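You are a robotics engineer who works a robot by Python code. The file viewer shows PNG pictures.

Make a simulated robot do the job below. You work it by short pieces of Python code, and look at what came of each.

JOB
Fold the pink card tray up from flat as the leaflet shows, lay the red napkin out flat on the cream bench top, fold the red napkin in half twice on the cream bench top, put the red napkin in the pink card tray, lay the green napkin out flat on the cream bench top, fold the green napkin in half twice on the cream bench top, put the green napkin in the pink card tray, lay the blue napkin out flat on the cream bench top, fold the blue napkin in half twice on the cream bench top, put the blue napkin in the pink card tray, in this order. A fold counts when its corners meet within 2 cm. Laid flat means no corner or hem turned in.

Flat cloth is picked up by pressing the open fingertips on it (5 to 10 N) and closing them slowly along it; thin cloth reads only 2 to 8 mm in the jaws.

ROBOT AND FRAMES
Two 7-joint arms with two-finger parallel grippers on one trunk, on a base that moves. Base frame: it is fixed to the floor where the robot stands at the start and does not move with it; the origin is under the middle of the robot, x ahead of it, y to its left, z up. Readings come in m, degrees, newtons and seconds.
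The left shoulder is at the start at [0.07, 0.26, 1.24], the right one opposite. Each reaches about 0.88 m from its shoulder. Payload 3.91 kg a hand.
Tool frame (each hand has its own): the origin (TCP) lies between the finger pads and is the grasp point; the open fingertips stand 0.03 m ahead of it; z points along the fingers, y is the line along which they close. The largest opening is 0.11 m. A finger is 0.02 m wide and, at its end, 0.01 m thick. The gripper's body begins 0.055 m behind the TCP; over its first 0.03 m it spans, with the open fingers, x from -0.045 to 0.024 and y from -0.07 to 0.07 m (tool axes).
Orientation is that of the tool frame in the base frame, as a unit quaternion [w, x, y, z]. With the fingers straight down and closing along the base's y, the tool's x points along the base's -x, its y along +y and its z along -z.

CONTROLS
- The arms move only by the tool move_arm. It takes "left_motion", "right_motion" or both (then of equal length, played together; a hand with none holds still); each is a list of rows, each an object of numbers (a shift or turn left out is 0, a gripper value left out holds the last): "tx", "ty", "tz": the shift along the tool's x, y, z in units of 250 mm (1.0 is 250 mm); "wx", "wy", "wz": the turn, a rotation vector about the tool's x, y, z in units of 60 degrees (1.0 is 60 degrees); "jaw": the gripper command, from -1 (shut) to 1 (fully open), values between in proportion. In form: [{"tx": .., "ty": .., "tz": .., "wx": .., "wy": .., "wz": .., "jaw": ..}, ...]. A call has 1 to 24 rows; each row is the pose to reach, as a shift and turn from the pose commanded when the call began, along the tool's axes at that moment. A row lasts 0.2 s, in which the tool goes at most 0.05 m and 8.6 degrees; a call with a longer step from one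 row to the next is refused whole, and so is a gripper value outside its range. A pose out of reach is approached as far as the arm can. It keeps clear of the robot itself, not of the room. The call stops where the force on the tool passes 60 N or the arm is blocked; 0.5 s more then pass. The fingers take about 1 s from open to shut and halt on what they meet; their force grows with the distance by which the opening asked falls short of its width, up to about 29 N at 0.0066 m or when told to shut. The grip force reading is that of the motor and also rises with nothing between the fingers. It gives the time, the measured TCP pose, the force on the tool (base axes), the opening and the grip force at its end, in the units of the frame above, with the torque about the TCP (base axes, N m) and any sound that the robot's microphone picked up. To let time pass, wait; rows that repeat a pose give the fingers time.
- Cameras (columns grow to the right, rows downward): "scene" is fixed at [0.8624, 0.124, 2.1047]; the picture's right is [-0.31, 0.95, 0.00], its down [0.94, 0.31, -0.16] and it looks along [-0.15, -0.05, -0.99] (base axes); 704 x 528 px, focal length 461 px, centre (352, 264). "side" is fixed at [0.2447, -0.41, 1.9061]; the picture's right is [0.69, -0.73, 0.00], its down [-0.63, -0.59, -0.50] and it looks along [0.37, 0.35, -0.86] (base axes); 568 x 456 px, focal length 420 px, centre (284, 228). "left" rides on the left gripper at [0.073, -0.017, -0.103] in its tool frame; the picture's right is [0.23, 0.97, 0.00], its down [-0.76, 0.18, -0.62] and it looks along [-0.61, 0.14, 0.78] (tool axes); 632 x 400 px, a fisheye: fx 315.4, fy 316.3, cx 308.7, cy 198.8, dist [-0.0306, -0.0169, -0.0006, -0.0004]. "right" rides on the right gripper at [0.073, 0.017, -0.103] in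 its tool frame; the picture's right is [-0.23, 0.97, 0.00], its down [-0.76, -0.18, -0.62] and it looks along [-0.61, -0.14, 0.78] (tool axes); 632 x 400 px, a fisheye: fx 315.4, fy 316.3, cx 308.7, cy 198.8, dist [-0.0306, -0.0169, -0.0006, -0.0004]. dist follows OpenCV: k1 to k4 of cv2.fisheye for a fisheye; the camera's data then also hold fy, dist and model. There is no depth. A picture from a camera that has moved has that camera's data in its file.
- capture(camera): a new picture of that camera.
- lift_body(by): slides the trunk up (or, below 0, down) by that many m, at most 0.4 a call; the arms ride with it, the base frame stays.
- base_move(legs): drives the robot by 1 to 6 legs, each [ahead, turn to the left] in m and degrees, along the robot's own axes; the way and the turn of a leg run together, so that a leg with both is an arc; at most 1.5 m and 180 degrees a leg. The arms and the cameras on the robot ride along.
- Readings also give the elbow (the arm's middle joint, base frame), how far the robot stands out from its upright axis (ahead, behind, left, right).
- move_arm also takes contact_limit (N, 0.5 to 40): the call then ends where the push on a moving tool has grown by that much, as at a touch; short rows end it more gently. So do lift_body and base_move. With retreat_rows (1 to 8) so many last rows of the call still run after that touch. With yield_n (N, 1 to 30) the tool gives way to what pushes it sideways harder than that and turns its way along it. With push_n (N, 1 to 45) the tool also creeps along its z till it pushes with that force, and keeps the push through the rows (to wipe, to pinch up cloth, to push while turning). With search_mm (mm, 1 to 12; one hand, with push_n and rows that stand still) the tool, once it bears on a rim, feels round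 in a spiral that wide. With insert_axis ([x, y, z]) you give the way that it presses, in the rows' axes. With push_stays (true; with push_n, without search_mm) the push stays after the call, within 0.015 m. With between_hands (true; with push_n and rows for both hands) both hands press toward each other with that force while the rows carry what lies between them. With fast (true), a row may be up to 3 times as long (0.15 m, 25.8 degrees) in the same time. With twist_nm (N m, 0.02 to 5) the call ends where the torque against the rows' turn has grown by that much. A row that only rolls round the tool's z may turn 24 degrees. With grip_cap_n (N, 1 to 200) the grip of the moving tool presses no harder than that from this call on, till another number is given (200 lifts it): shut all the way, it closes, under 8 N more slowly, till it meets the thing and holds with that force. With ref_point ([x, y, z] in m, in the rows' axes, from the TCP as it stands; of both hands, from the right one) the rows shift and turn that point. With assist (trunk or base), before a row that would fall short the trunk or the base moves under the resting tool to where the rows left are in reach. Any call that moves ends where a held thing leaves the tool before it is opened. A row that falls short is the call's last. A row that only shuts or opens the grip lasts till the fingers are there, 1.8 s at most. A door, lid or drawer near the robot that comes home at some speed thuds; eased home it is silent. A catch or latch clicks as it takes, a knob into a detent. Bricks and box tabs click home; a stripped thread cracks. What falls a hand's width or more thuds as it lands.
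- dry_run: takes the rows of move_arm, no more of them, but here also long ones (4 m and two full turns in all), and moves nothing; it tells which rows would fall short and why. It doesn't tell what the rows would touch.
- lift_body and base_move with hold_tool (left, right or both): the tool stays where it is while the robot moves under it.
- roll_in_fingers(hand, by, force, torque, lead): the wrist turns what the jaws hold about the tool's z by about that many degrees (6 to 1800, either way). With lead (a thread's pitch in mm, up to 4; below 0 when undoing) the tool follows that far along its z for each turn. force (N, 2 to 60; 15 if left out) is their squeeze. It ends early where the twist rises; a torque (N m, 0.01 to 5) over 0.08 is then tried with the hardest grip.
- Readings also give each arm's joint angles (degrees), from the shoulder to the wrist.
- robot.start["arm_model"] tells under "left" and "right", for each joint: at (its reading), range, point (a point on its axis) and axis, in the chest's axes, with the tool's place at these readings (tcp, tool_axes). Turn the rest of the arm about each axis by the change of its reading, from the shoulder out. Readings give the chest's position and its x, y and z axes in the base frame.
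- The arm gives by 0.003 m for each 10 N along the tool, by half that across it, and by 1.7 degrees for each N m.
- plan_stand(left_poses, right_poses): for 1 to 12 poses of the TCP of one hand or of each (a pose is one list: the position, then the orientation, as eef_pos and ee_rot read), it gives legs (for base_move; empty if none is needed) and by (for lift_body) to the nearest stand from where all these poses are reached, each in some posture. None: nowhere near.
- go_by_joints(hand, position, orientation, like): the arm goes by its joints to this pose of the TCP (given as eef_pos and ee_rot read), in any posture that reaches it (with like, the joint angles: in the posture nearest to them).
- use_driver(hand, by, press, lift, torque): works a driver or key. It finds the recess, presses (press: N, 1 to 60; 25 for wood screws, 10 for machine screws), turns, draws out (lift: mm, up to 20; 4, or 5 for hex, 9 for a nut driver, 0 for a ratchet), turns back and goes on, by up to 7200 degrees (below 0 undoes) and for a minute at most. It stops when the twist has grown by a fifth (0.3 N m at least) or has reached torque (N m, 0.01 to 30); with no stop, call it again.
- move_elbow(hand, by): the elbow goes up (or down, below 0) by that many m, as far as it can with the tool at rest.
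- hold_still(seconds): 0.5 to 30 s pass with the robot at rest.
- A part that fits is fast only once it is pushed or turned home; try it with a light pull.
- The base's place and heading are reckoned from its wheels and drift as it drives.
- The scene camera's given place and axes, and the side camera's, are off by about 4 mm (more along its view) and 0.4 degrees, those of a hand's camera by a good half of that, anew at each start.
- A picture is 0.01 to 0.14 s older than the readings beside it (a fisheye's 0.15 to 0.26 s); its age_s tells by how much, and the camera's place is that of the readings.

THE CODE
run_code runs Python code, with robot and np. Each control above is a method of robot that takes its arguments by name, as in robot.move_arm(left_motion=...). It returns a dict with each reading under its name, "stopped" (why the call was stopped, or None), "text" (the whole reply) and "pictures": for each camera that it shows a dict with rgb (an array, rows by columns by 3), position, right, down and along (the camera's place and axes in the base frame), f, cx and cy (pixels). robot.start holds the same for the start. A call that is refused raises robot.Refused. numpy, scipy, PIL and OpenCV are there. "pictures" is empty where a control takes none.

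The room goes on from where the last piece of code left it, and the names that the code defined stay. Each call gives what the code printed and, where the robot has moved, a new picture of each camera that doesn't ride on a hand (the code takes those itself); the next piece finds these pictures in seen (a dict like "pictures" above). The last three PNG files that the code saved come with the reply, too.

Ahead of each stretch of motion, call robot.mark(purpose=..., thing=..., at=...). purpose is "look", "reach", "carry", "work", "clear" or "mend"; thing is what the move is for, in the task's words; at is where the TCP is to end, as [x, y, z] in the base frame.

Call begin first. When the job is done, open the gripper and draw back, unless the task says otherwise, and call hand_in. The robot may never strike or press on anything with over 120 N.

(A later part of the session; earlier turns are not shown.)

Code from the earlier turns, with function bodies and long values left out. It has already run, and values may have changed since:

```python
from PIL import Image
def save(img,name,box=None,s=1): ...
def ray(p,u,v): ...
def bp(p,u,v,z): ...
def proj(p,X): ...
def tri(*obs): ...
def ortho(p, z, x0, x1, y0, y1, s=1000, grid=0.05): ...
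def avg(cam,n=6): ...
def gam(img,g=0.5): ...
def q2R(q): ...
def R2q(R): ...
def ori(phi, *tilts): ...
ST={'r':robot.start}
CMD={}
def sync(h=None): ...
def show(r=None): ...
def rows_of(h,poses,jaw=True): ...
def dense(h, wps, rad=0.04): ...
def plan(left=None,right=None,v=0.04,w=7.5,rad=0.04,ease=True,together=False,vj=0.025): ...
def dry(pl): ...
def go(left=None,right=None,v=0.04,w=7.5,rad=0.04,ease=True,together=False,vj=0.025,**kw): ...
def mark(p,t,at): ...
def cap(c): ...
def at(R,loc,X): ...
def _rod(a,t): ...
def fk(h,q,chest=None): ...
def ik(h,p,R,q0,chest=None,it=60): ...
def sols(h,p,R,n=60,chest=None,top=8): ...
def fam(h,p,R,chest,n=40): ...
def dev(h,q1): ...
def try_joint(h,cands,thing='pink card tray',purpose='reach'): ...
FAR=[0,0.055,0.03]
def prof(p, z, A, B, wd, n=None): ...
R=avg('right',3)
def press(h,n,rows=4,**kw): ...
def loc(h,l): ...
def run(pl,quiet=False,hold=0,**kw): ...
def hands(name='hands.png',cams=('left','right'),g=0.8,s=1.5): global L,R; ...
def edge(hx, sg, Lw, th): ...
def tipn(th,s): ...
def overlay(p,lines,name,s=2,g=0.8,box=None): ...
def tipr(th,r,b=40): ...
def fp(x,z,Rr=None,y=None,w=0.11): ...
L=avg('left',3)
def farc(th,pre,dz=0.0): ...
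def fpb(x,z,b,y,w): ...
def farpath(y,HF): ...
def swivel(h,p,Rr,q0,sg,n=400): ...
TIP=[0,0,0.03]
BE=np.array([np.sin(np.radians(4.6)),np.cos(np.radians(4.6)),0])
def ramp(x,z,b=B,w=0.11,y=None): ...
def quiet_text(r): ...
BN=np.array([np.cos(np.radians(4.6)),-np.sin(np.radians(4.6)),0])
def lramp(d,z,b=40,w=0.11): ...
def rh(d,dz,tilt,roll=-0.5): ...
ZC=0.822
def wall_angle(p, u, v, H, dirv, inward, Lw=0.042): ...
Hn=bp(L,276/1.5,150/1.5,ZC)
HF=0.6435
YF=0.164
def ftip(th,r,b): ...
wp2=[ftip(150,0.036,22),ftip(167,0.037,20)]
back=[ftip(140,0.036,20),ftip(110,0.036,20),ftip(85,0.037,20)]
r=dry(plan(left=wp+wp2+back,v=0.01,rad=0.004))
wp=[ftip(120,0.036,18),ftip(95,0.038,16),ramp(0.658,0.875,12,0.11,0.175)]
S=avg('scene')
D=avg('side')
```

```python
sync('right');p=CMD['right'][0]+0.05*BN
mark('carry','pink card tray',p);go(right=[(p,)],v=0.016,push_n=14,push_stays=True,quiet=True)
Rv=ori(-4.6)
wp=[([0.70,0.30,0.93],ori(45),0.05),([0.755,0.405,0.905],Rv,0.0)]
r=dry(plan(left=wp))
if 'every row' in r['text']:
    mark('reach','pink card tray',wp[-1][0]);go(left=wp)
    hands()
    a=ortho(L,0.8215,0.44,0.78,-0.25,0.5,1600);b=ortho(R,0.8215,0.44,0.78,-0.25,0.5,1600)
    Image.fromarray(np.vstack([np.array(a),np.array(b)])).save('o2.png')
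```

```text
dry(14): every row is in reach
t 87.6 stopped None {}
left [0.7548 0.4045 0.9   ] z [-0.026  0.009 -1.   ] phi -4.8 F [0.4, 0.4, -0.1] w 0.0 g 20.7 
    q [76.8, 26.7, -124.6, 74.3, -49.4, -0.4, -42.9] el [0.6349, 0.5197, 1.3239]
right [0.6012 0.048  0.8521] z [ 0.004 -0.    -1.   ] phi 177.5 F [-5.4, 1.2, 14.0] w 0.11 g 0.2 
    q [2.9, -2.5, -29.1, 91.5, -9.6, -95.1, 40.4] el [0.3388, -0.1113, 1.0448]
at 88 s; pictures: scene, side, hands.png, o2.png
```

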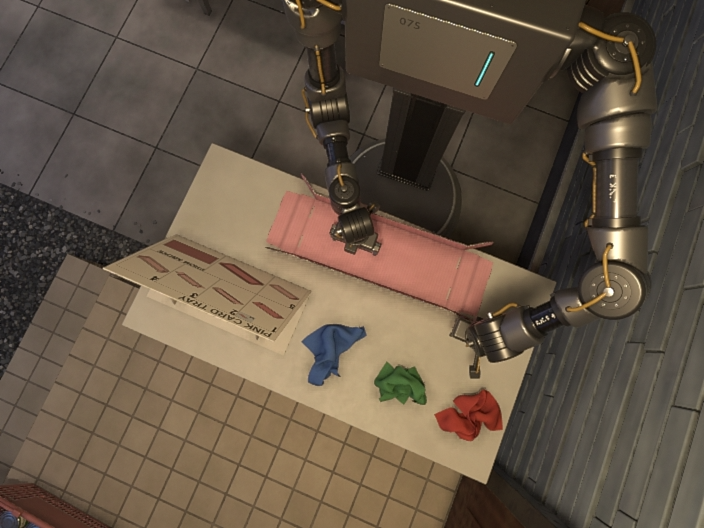

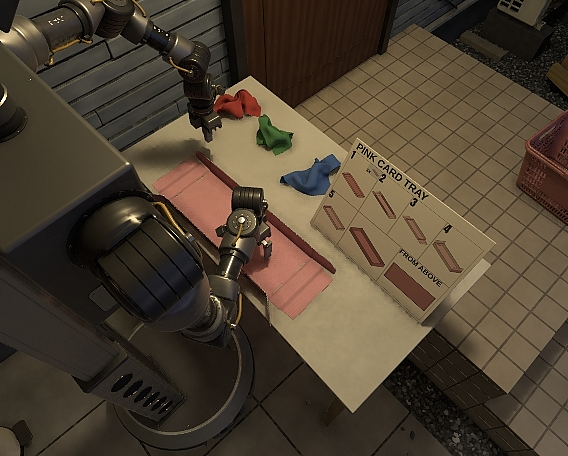

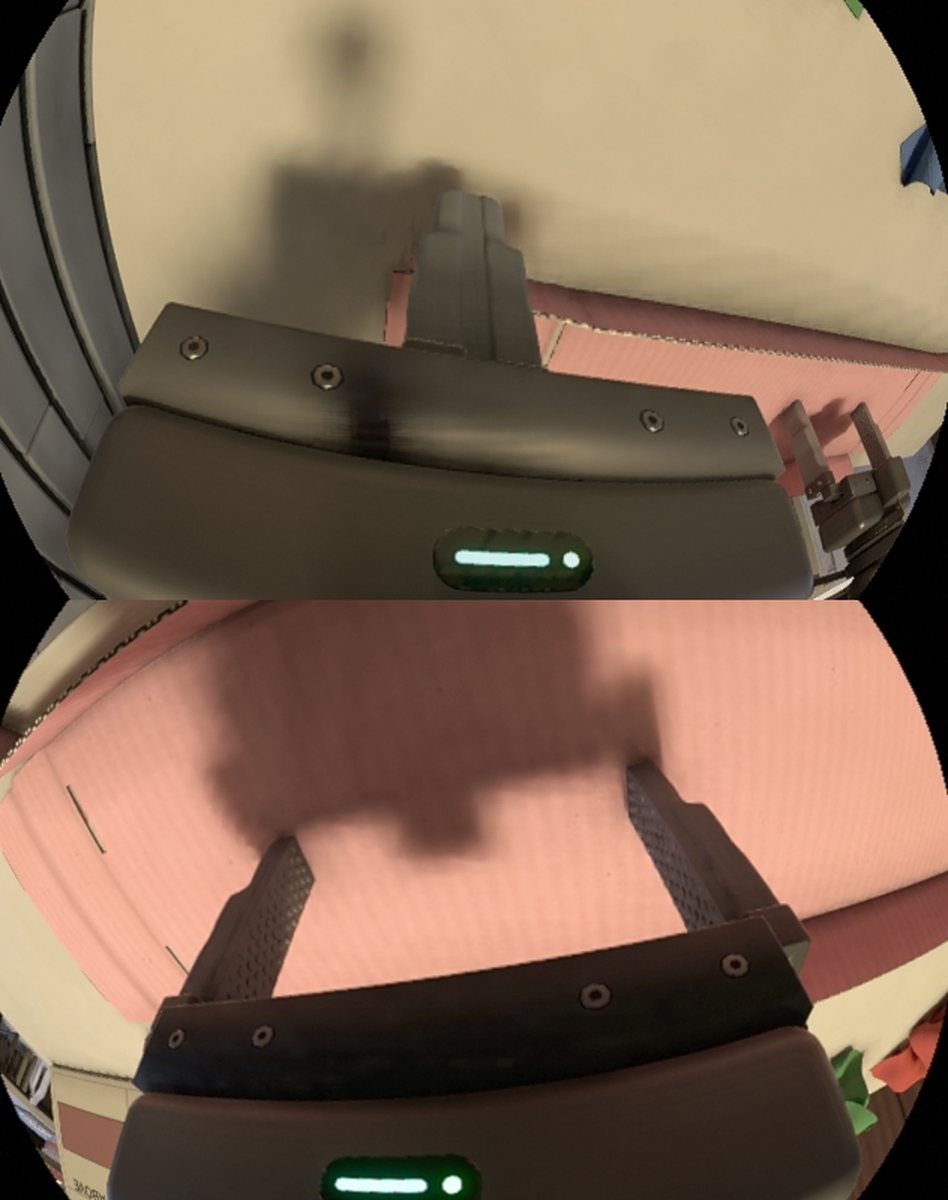

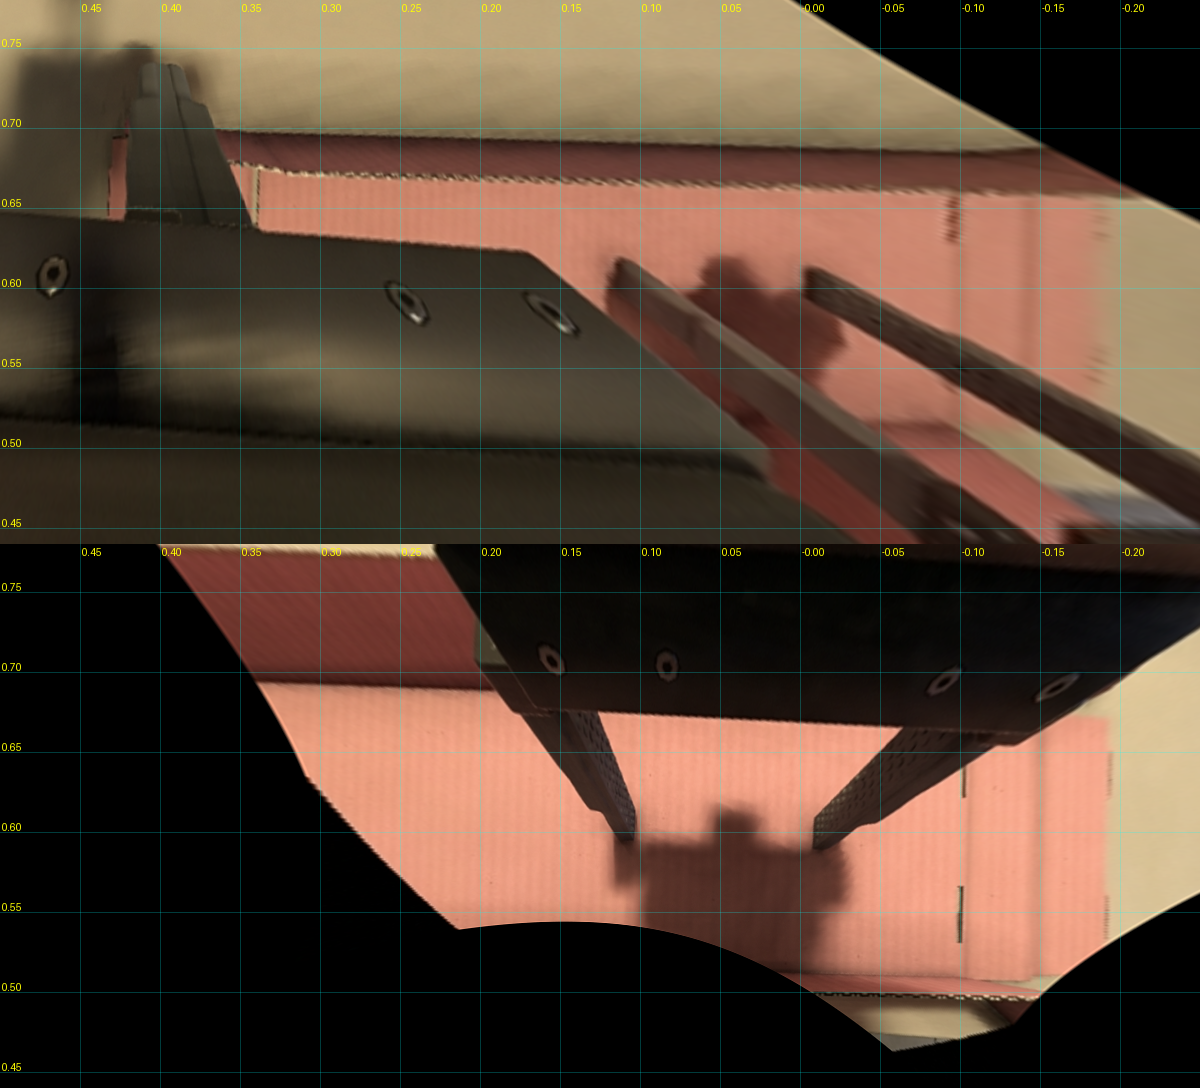

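```python
sync('left')
TW,TL,WH=0.171,0.446,0.042
TR={'o':np.array([0.5092,-0.1015,0.8215]),'yaw':-1.9}
def tp(u,v,z=0):
    a=np.radians(TR['yaw']);U=np.array([np.cos(a),np.sin(a),0]);V=np.array([-np.sin(a),np.cos(a),0])
    return TR['o']+u*U+v*V+np.array([0,0,z])
def tinv(X):
    a=np.radians(TR['yaw']);U=np.array([np.cos(a),np.sin(a),0]);V=np.array([-np.sin(a),np.cos(a),0]);d=np.array(X)-TR['o']
    return np.array([d@U,d@V,d[2]])
def model(an=75,af=80,ears=(-30,-30,-5,-5),off=(0,0,0)):
    ln=[];off=np.array(off)
    def add(a,b,c): ln.append((tp(*a)+off,tp(*b)+off,c))
    for v in (0,TL): add((0,v,0),(TW,v,0),'cyan')
    for v in (-0.089,TL+0.089): add((0.003,v,0),(TW-.003,v,0),'cyan')
    k=0
    for u0,sg,a in ((0,-1,an),(TW,1,af)):
        t=np.radians(a);up=np.array([sg*np.cos(t),0,np.sin(t)]);nin=np.array([-sg*np.sin(t),0,np.cos(t)])
        add((u0,0,0),(u0,TL,0),'cyan');add(np.array([u0,0,0])+WH*up,np.array([u0,TL,0])+WH*up,'lime')
        for v,sv in ((0,-1),(TL,1)):
            e=np.radians(ears[k]);k+=1;d=np.array([0,sv,0])*np.cos(e)+nin*np.sin(e);b=np.array([u0,v,0])
            pts=[b+0.002*up,b+0.08*d+0.002*up,b+0.08*d+0.022*up,b+0.057*d+0.036*up,b+0.041*up]
            for i in range(4): add(pts[i],pts[i+1],'yellow')
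    return ln
S=avg('scene',4);D=avg('side',4)
SOFF=np.array([0.012,0.003,0]);DOFF=np.array([0.004,0.004,0])
Image.fromarray(np.vstack([np.array(overlay(L,model(),None)),np.array(overlay(R,model(),None))])).save('h.png')
overlay(S,model(off=SOFF),'tray.png',5,1,(255,160,520,340));overlay(D,model(off=DOFF),'tray2.png',5,1,(140,135,350,345));
```

```text
at 88 s; pictures: h.png, tray.png, tray2.png
```

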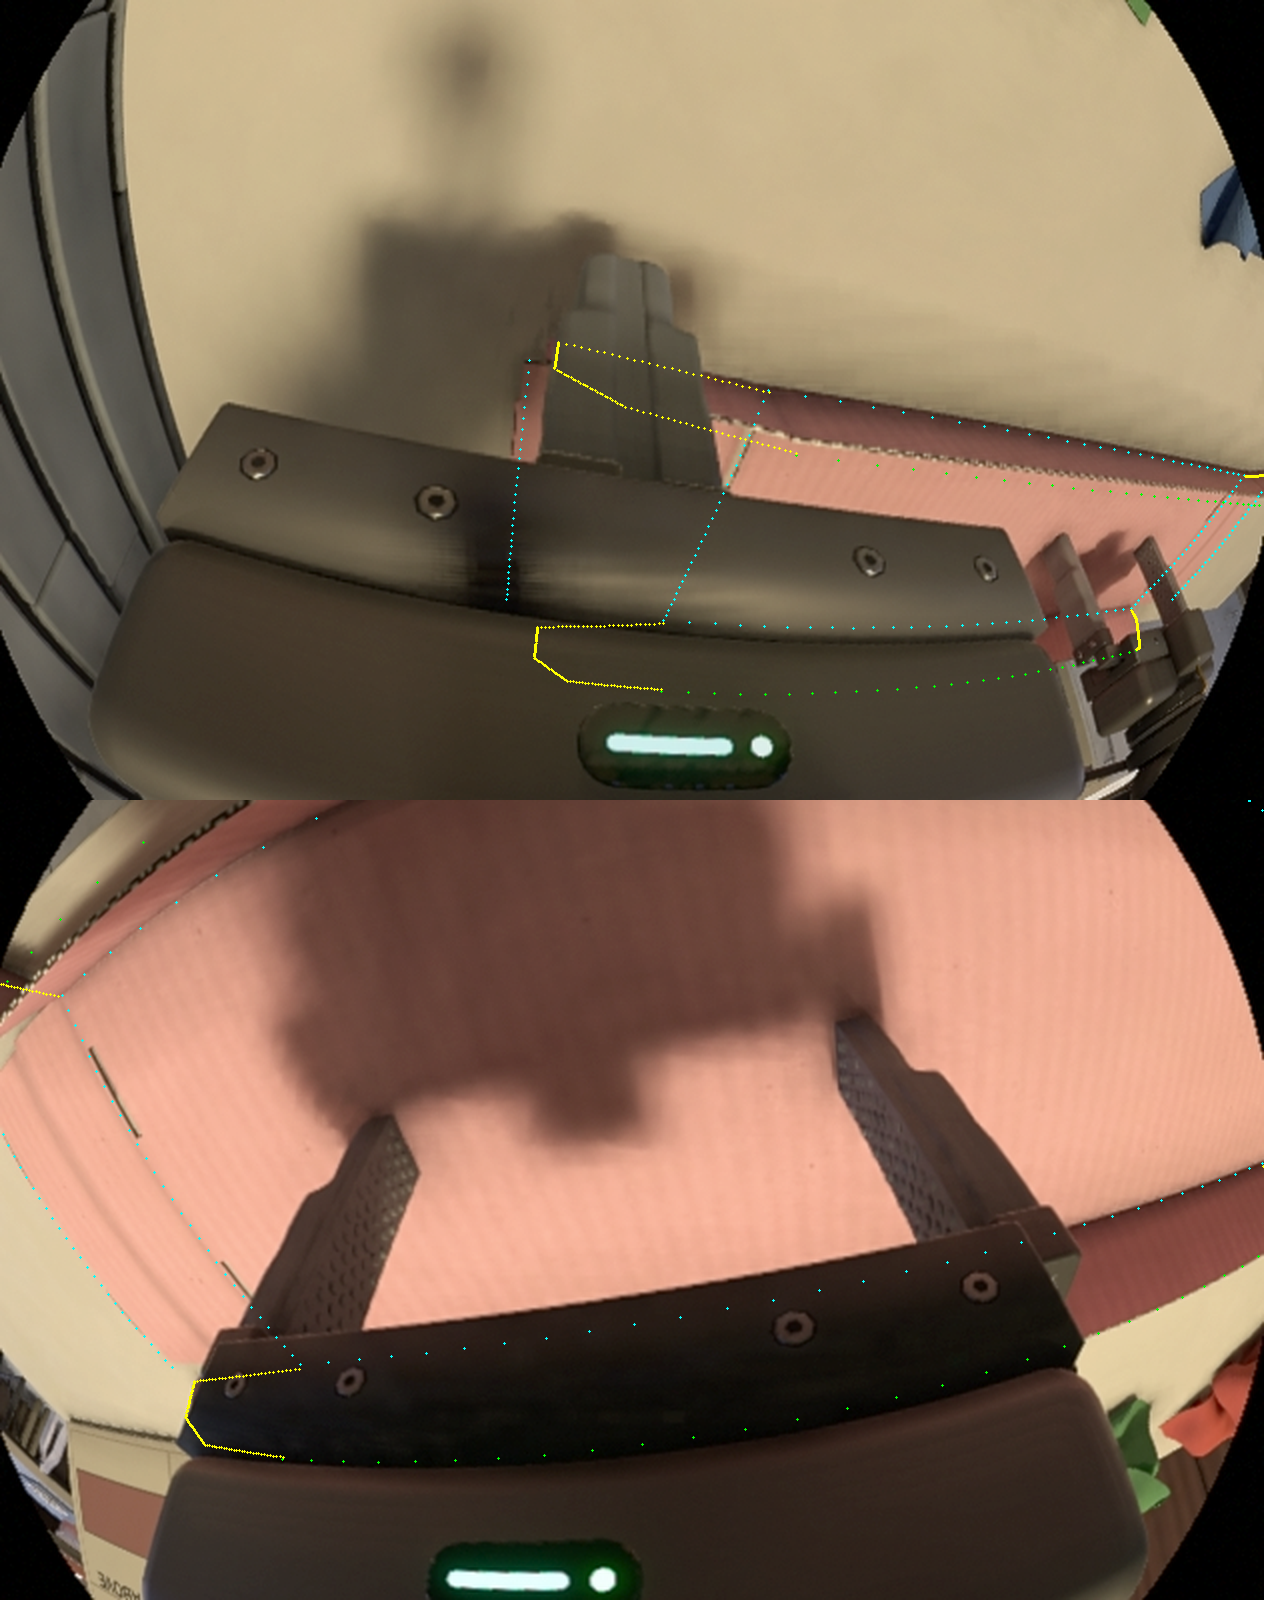

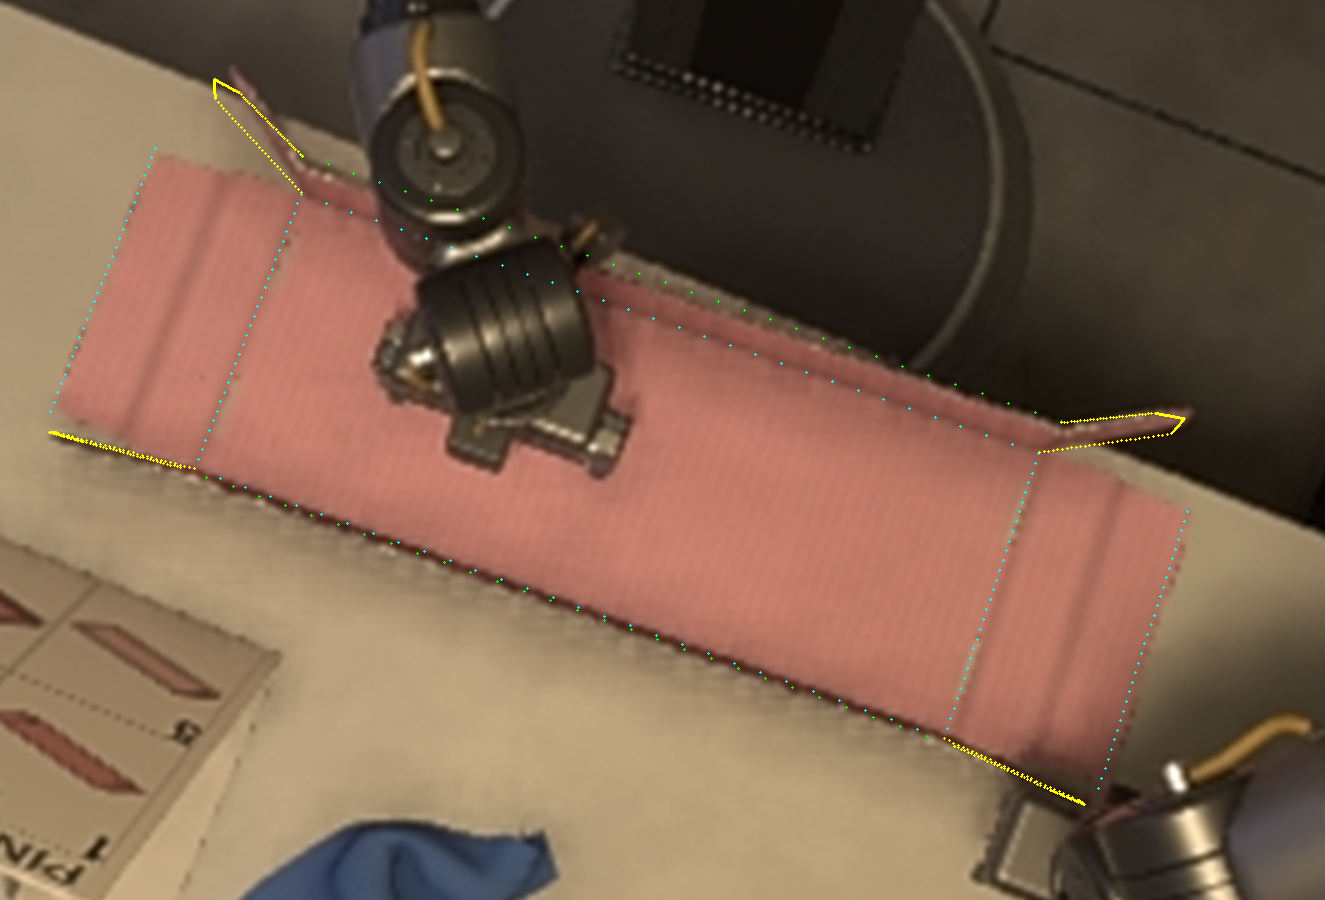

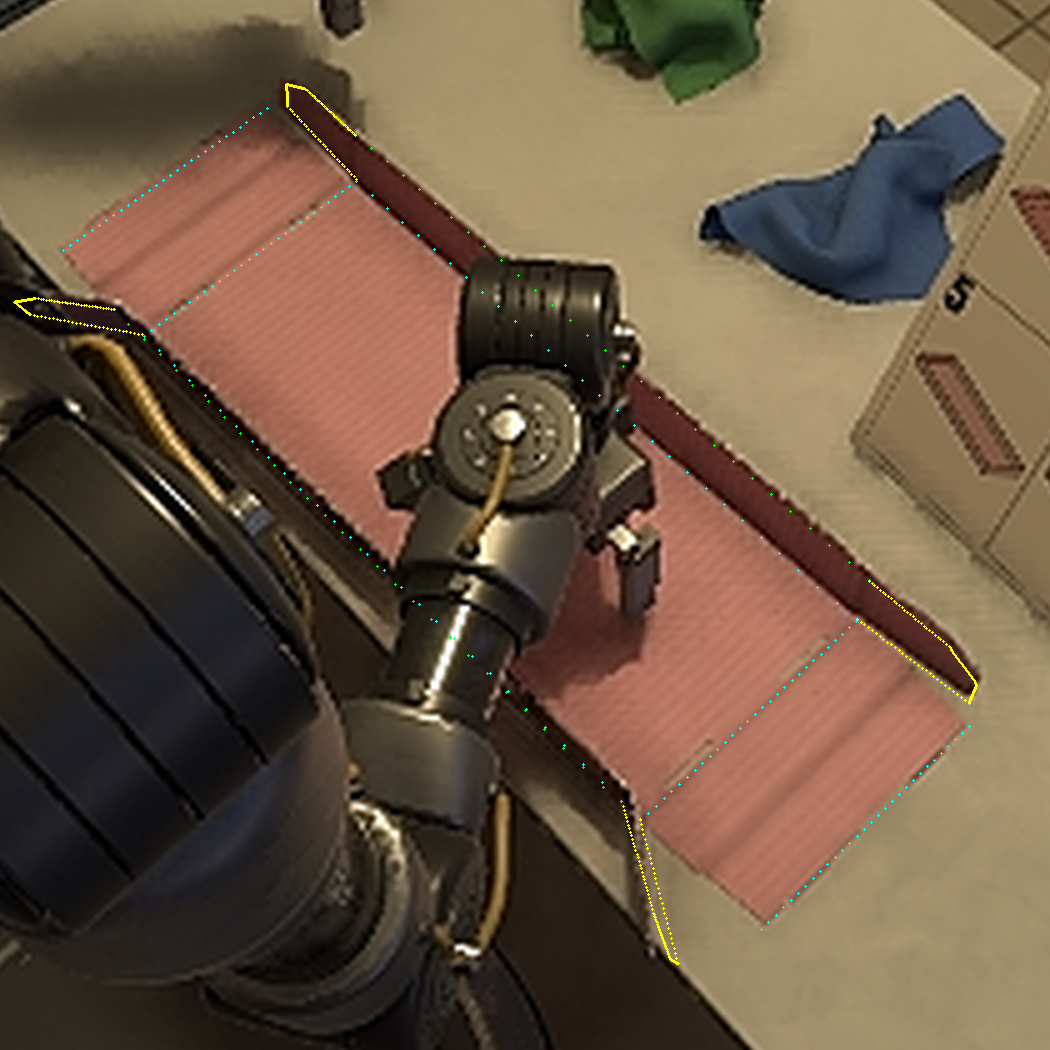

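```python
def earpath(side,end,a0,Rr,zt=0.013,rho=0.056,w=0.0):
    # side: 'far'/'near'; end: +1 left, -1 right. Returns fingertip waypoints
    u0,sg=(TW+0.003,1) if side=='far' else (-0.003,-1); v0=TL if end>0 else 0
    def pt(a,z,r=rho): t=np.radians(a); return (at(Rr,TIP,tp(u0-sg*r*np.sin(t),v0+end*r*np.cos(t),z)),Rr,w)
    return [pt(a0,0.055),pt(a0,zt)],[pt(a,zt) for a in np.arange(a0+20,140,20)]+[pt(149,zt,0.06)],[pt(135,0.03,0.058),pt(120,0.066,0.056)]
Rv=ori(TR['yaw'])
i1,s1,o1=earpath('far',1,-28,Rv); i2,s2,o2=earpath('near',1,-57,Rv)
r=dry(plan(left=i1+s1+o1+i2+s2+o2,v=0.03,rad=0.012))
if 'every row' in r['text']:
    mark('work','pink card tray',s1[-1][0]);go(left=i1[1:]+s1,v=0.018,rad=0.012)
    mark('reach','pink card tray',i2[0][0]);go(left=o1+[(at(Rv,TIP,tp(0.03,TL+0.005,0.07)),),i2[0]],v=0.03,rad=0.02)
    S=avg('scene',4);D=avg('side',4)
    overlay(S,model(82,78,(-38,-32,-5,80),SOFF),'tray.png',5,1,(255,160,520,340));overlay(D,model(82,78,(-38,-32,-5,80),DOFF),'tray2.png',5,1,(140,135,350,345));
```

```text
dry(27): every row is in reach
t 90.8 stopped None {}
left [0.665  0.2883 0.8637] z [-0.004 -0.004 -1.   ] phi -2.2 F [0.2, 0.2, -0.7] w 0.0 g 20.4 
    q [68.7, 19.3, -119.5, 87.1, -52.3, -18.0, -24.3] el [0.6321, 0.4732, 1.2708]
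right [0.6013 0.048  0.8521] z [ 0.004 -0.    -1.   ] phi 177.5 F [-3.8, 0.3, 13.1] w 0.11 g 0.0 
    q [3.0, -2.5, -29.1, 91.5, -9.6, -95.1, 40.5] el [0.3388, -0.1113, 1.0448]
t 93.4 stopped None {}
left [0.4762 0.3765 0.905 ] z [-0.004 -0.004 -1.   ] phi -2.2 F [0.0, 0.8, -0.1] w 0.0 g 20.5 
    q [62.5, 38.3, -123.6, 125.7, -56.6, -45.7, -11.4] el [0.571, 0.5902, 1.2611]
right [0.6014 0.048  0.8521] z [ 0.004 -0.    -1.   ] phi 177.5 F [-5.0, 1.2, 13.8] w 0.11 g 0.0 
    q [2.9, -2.5, -29.1, 91.5, -9.7, -95.1, 40.5] el [0.3388, -0.1113, 1.0448]
at 93 s; pictures: scene, side, tray.png, tray2.png
```

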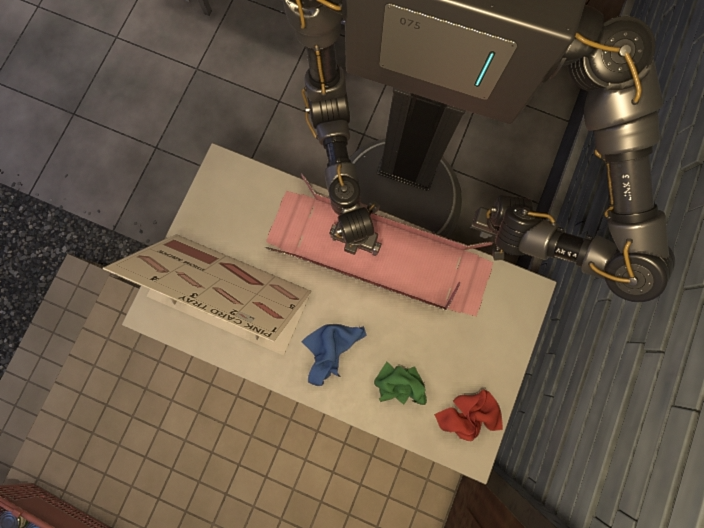

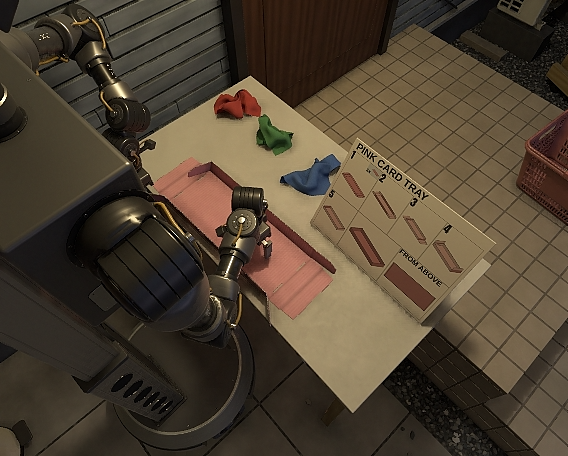

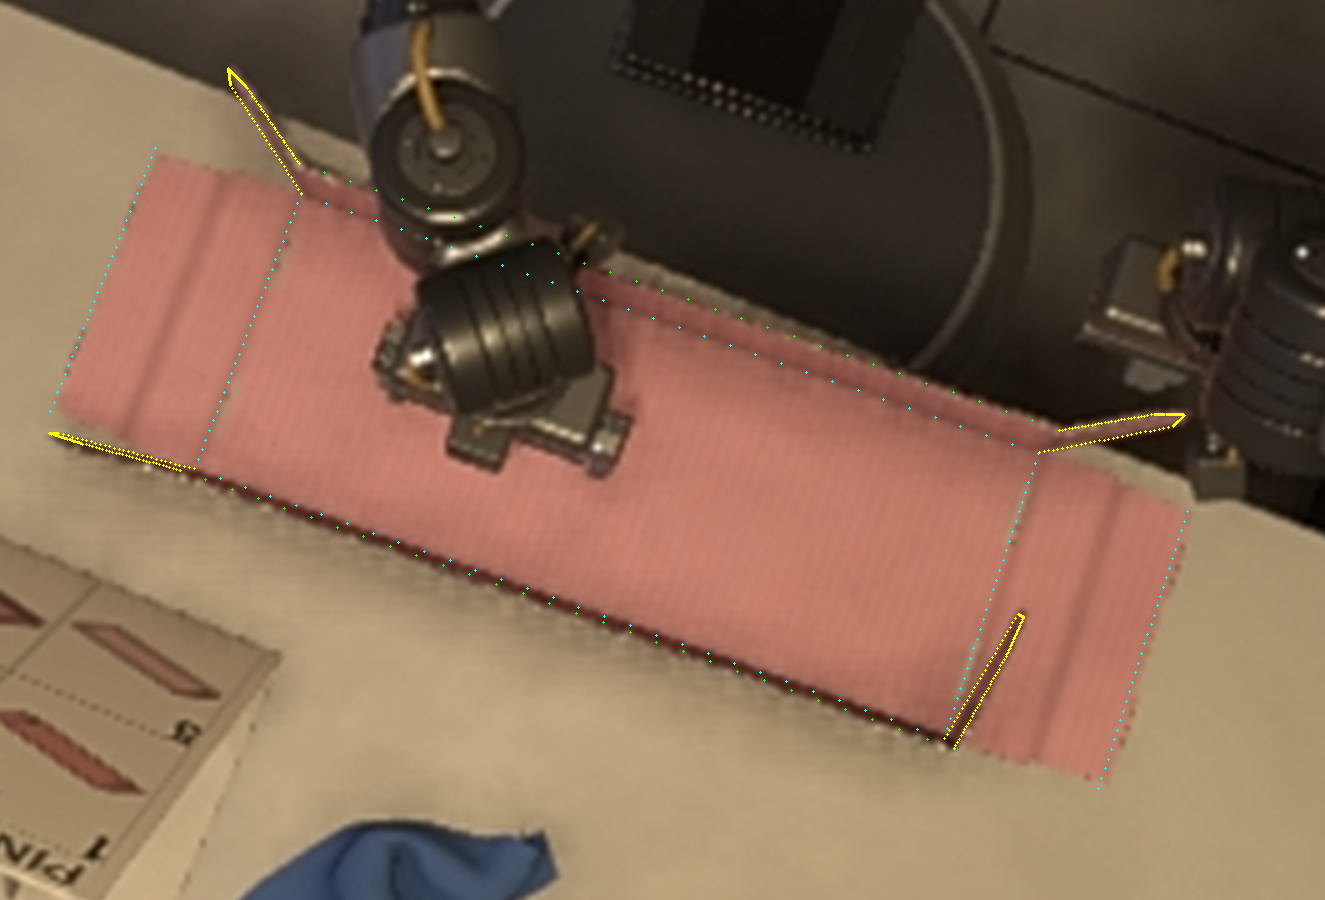

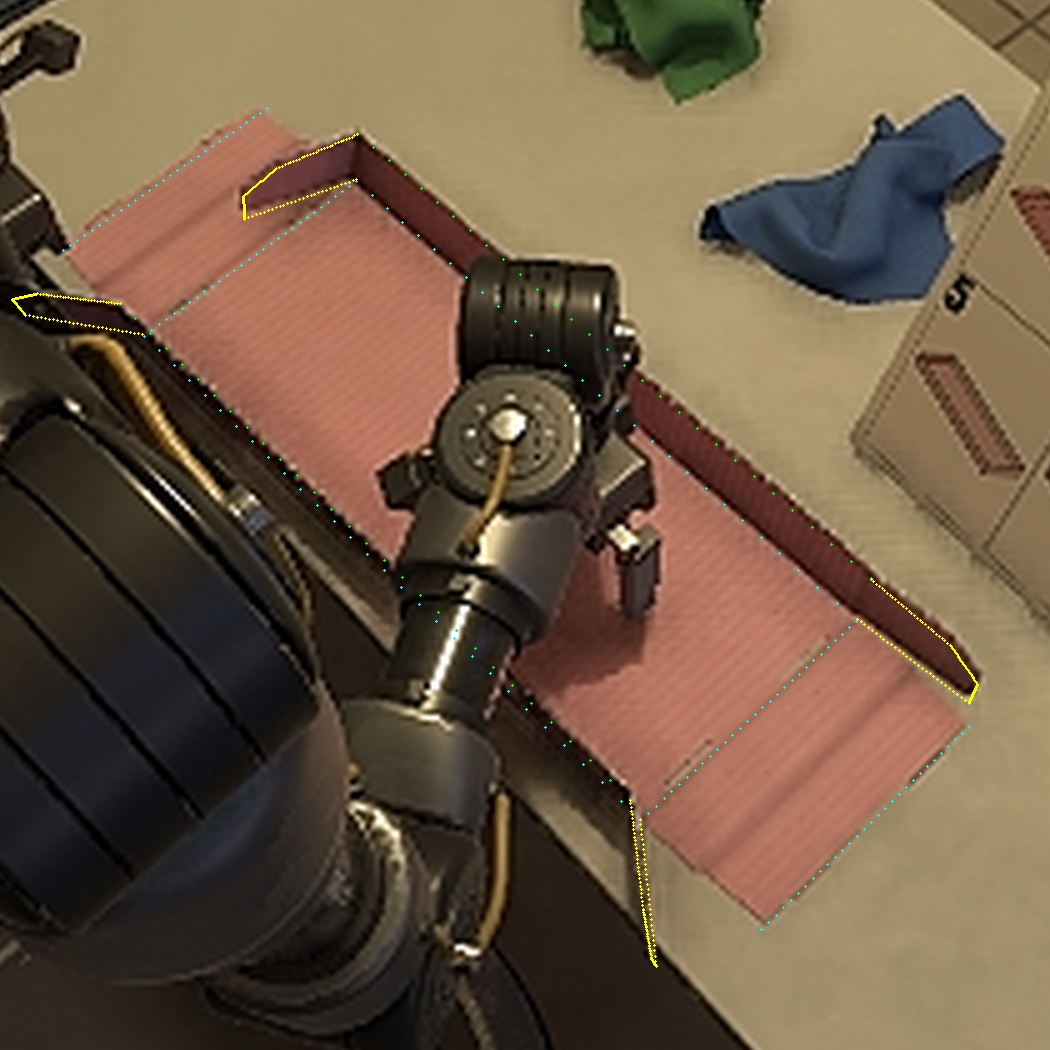

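```python
def uvec(): return tp(1,0)-tp(0,0)
def vvec(): return tp(0,1)-tp(0,0)
def endpose(h,end,s,z,w,b=0,fing='O',u=None):
    # pad edge of the outer (O) or inner (I) finger at s outward of the end crease, z over the floor; b>0: wrist leans outward
    Rr=ori(TR['yaw']+(0 if h=='left' else 180),(uvec(),-end*b))
    sgn=np.sign(Rr.apply([0,1,0])@vvec())*end*(1 if fing=='O' else -1)
    return (at(Rr,[0,sgn*w/2,0.03],tp(TW/2 if u is None else u,(TL if end>0 else 0)+end*s,z)),Rr,w)
def tipof(h,end,fing='O'):
    Rr=q2R(ST['r'][h+'_ee_rot']);sgn=np.sign(Rr.apply([0,1,0])@vvec())*end*(1 if fing=='O' else -1)
    X=tinv(loc(h,[0,sgn*ST['r'][h+'_width']/2,0.03])); return np.array([X[0],(X[1]-TL) if end>0 else -X[1],X[2]])
sync('left')
mark('work','pink card tray',s2[-1][0]);go(left=i2[1:]+s2,v=0.018,rad=0.012,quiet=True)
wp=o2+[(at(Rv,TIP,tp(0.07,TL+0.01,0.075)),Rv,0.04),endpose('left',1,0.1,0.07,0.11,3),endpose('left',1,0.099,0.008,0.11,3)]
mark('reach','pink card tray',wp[-1][0]);go(left=wp,v=0.025,rad=0.015)
print(tipof('left',1))
hands(cams=('left',),s=2)
S=avg('scene',4);D=avg('side',4)
overlay(S,model(82,78,(-38,70,-5,80),SOFF),'tray.png',5,1,(255,160,520,340));overlay(L,model(82,78,(-38,70,-5,80)),'h.png');
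```

```text
t 99.5 stopped None {}
left [0.6101 0.3871 0.8644] z [ 0.001 -0.052 -0.999] phi -1.7 F [-0.3, -0.6, -0.2] w 0.1095 g 0.1 
    q [63.0, 38.9, -115.0, 99.8, -47.8, -25.6, -36.2] el [0.5715, 0.591, 1.2679]
right [0.6015 0.0479 0.8521] z [ 0.004 -0.    -1.   ] phi 177.5 F [-4.6, 0.7, 13.6] w 0.1101 g 0.1 
    q [3.0, -2.5, -29.2, 91.2, -9.6, -94.8, 40.5] el [0.3369, -0.1124, 1.0432]
[0.0846 0.0988 0.0101]
at 99 s; pictures: scene, side, hands.png, tray.png, h.png
```

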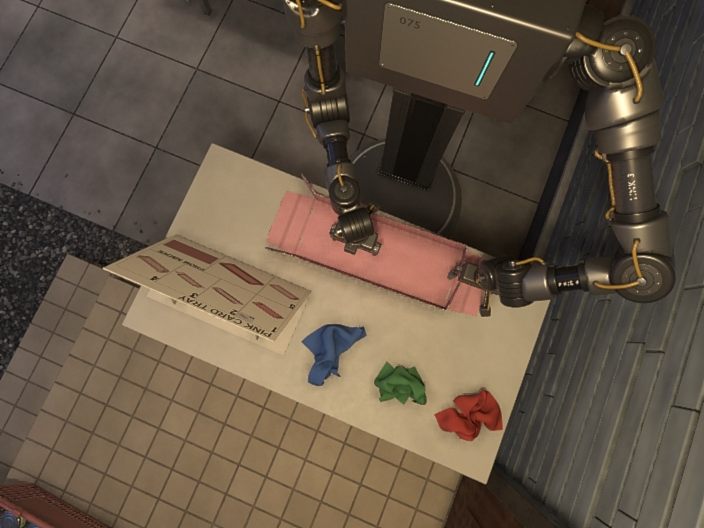

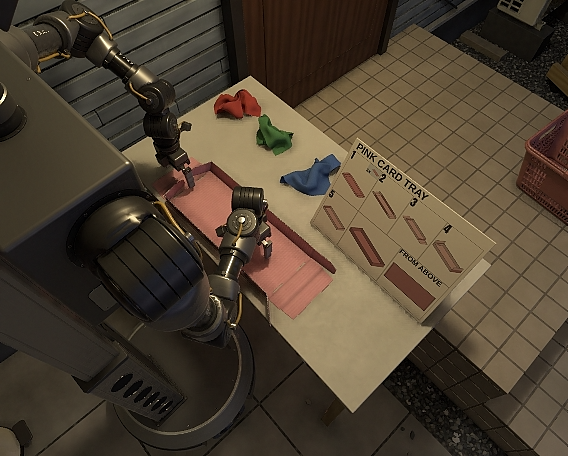

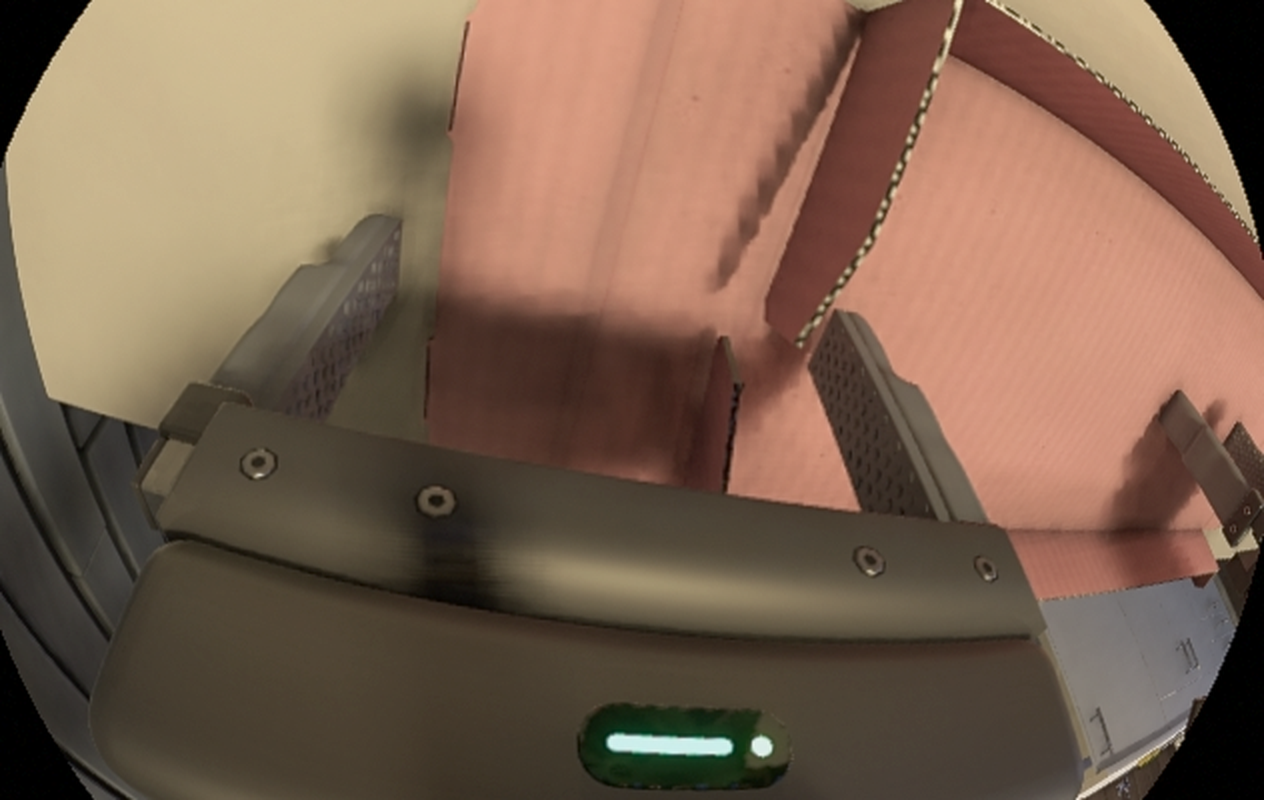

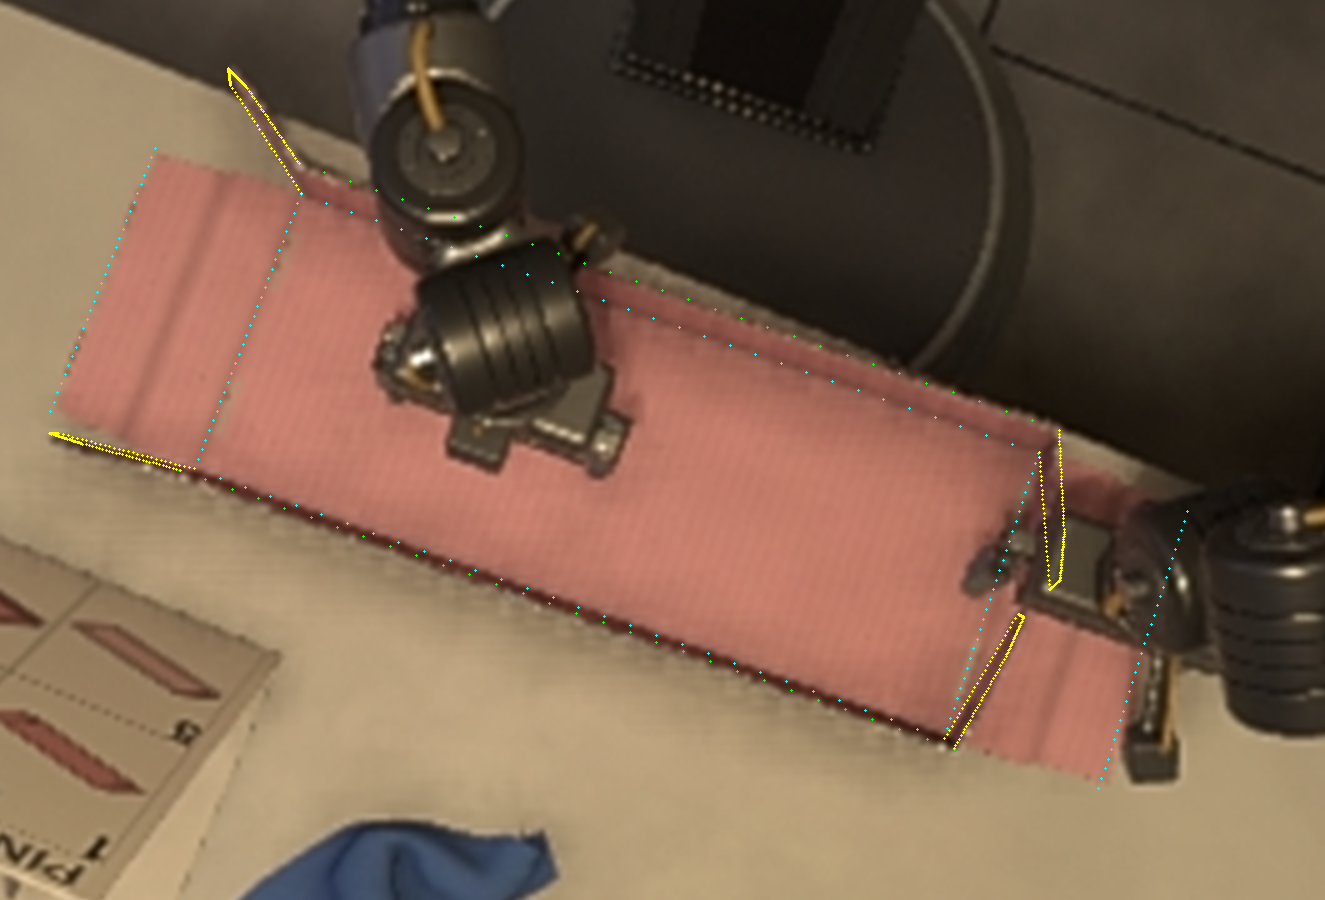

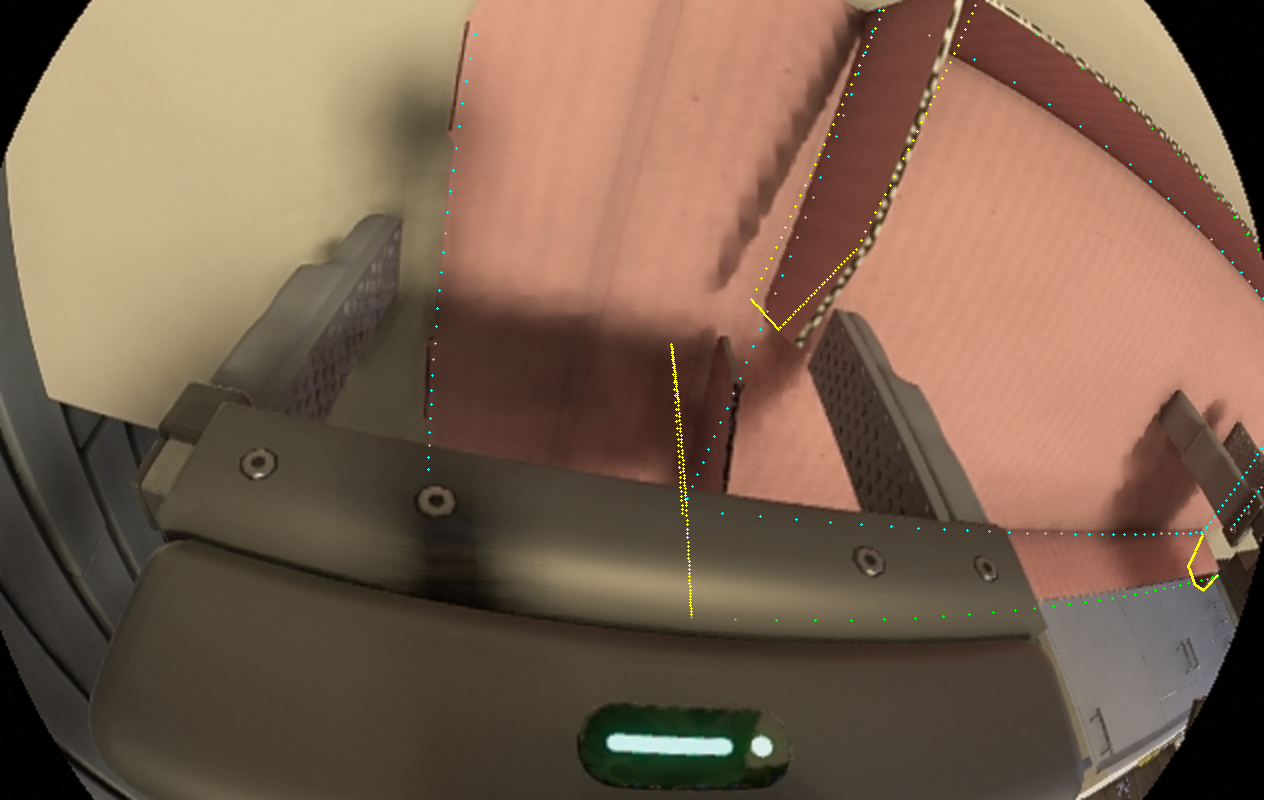

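```python
for uv in [(448,200),(436,310)]: print('tip edge',tinv(bp(L,uv[0]/2,uv[1]/2,0.8205))-[0,TL,0])
for uv in [(604,215),(618,215),(640,90),(657,90)]: print('top crease',tinv(bp(L,uv[0]/2,uv[1]/2,0.8215))-[0,TL,0])
mark('work','pink card tray',CMD['right'][0]);press('right',20,rows=2,push_stays=True)
sync('left')
wp=[endpose('left',1,0.097,-0.003,0.11,3),endpose('left',1,0.087,-0.0028,0.11,3)]
mark('reach','pink card tray',wp[-1][0]);go(left=wp,v=0.004,rad=0.002,hold=2)
print(tipof('left',1),ST['r']['left_mean force'],ST['r']['right_mean force'])
```

```text
tip edge [ 0.0971  0.0894 -0.001 ]
tip edge [ 0.0645  0.0896 -0.001 ]
top crease [0.1003 0.0506 0.    ]
top crease [0.101  0.0472 0.    ]
top crease [0.1332 0.0496 0.    ]
top crease [0.1342 0.0458 0.    ]
  >> stops so far: 1, the hardest at 84 N
t 102.1 stopped None {}
left [0.6119 0.3781 0.8521] z [-0.002 -0.034 -0.999] phi -1.5 F [0.4, 6.8, 3.6] w 0.1097 g 1.7 
    q [62.7, 36.0, -116.1, 97.1, -47.7, -25.2, -34.9] el [0.5805, 0.5751, 1.2604]
right [0.6016 0.0479 0.852 ] z [ 0.008 -0.    -1.   ] phi 177.3 F [-4.3, -1.2, 18.7] w 0.1101 g 0.1 
    q [3.0, -2.5, -29.0, 91.2, -9.7, -94.9, 40.4] el [0.3369, -0.1124, 1.0432]
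[ 0.0863  0.0905 -0.0012] [-0.84, 6.64, 3.33] [-4.85, -1.07, 18.66]
at 102 s; pictures: scene, side
```

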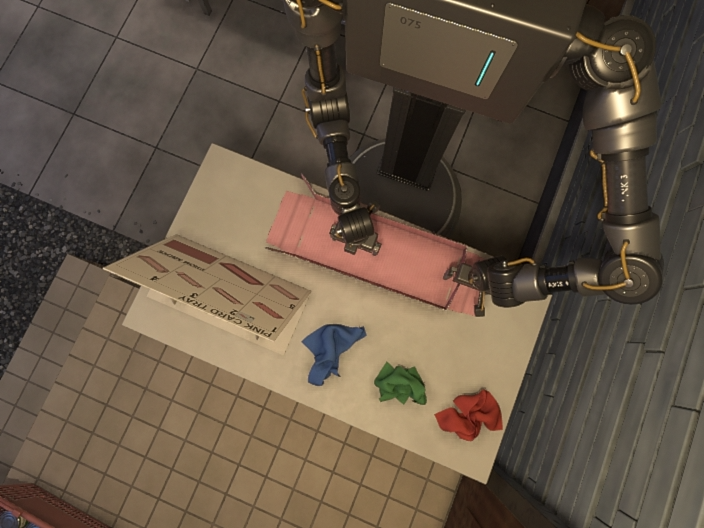

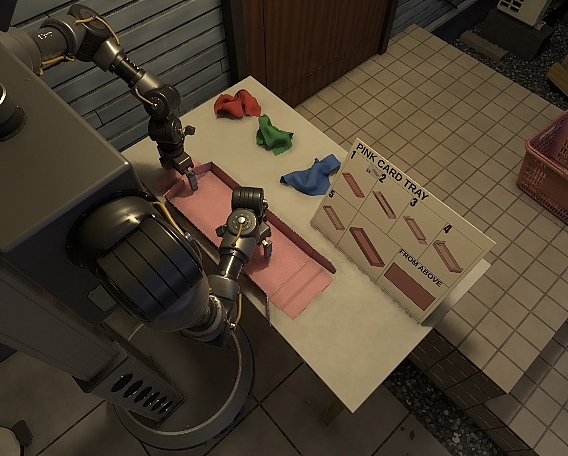

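```python
def earc(h,end,th,r,w=0.11,b=3):
    t=np.radians(th); return endpose(h,end,r*np.cos(t),r*np.sin(t)-0.002,w,b)
wp=[earc('left',1,4,0.0865),earc('left',1,12,0.086),earc('left',1,22,0.0855,b=6),earc('left',1,35,0.0845,b=10)]
mark('work','pink card tray',wp[-1][0]);go(left=wp,v=0.007,rad=0.003,hold=1)
print(tipof('left',1));hands(cams=('left',),s=2)
```

```text
t 104.6 stopped None {}
left [0.6116 0.3596 0.9065] z [-0.004 -0.169 -0.986] phi -1.6 F [-0.4, -0.6, 0.3] w 0.1096 g 0.0 
    q [66.5, 41.6, -112.5, 106.6, -47.9, -21.8, -34.1] el [0.5712, 0.6043, 1.2896]
right [0.6034 0.0473 0.8519] z [ 0.008 -0.    -1.   ] phi 177.3 F [-5.0, -1.1, 22.3] w 0.1101 g 0.0 
    q [3.1, -2.5, -29.1, 91.2, -9.6, -94.9, 40.5] el [0.3369, -0.1124, 1.0432]
[0.0868 0.0672 0.0461]
at 105 s; pictures: scene, side, hands.png
```

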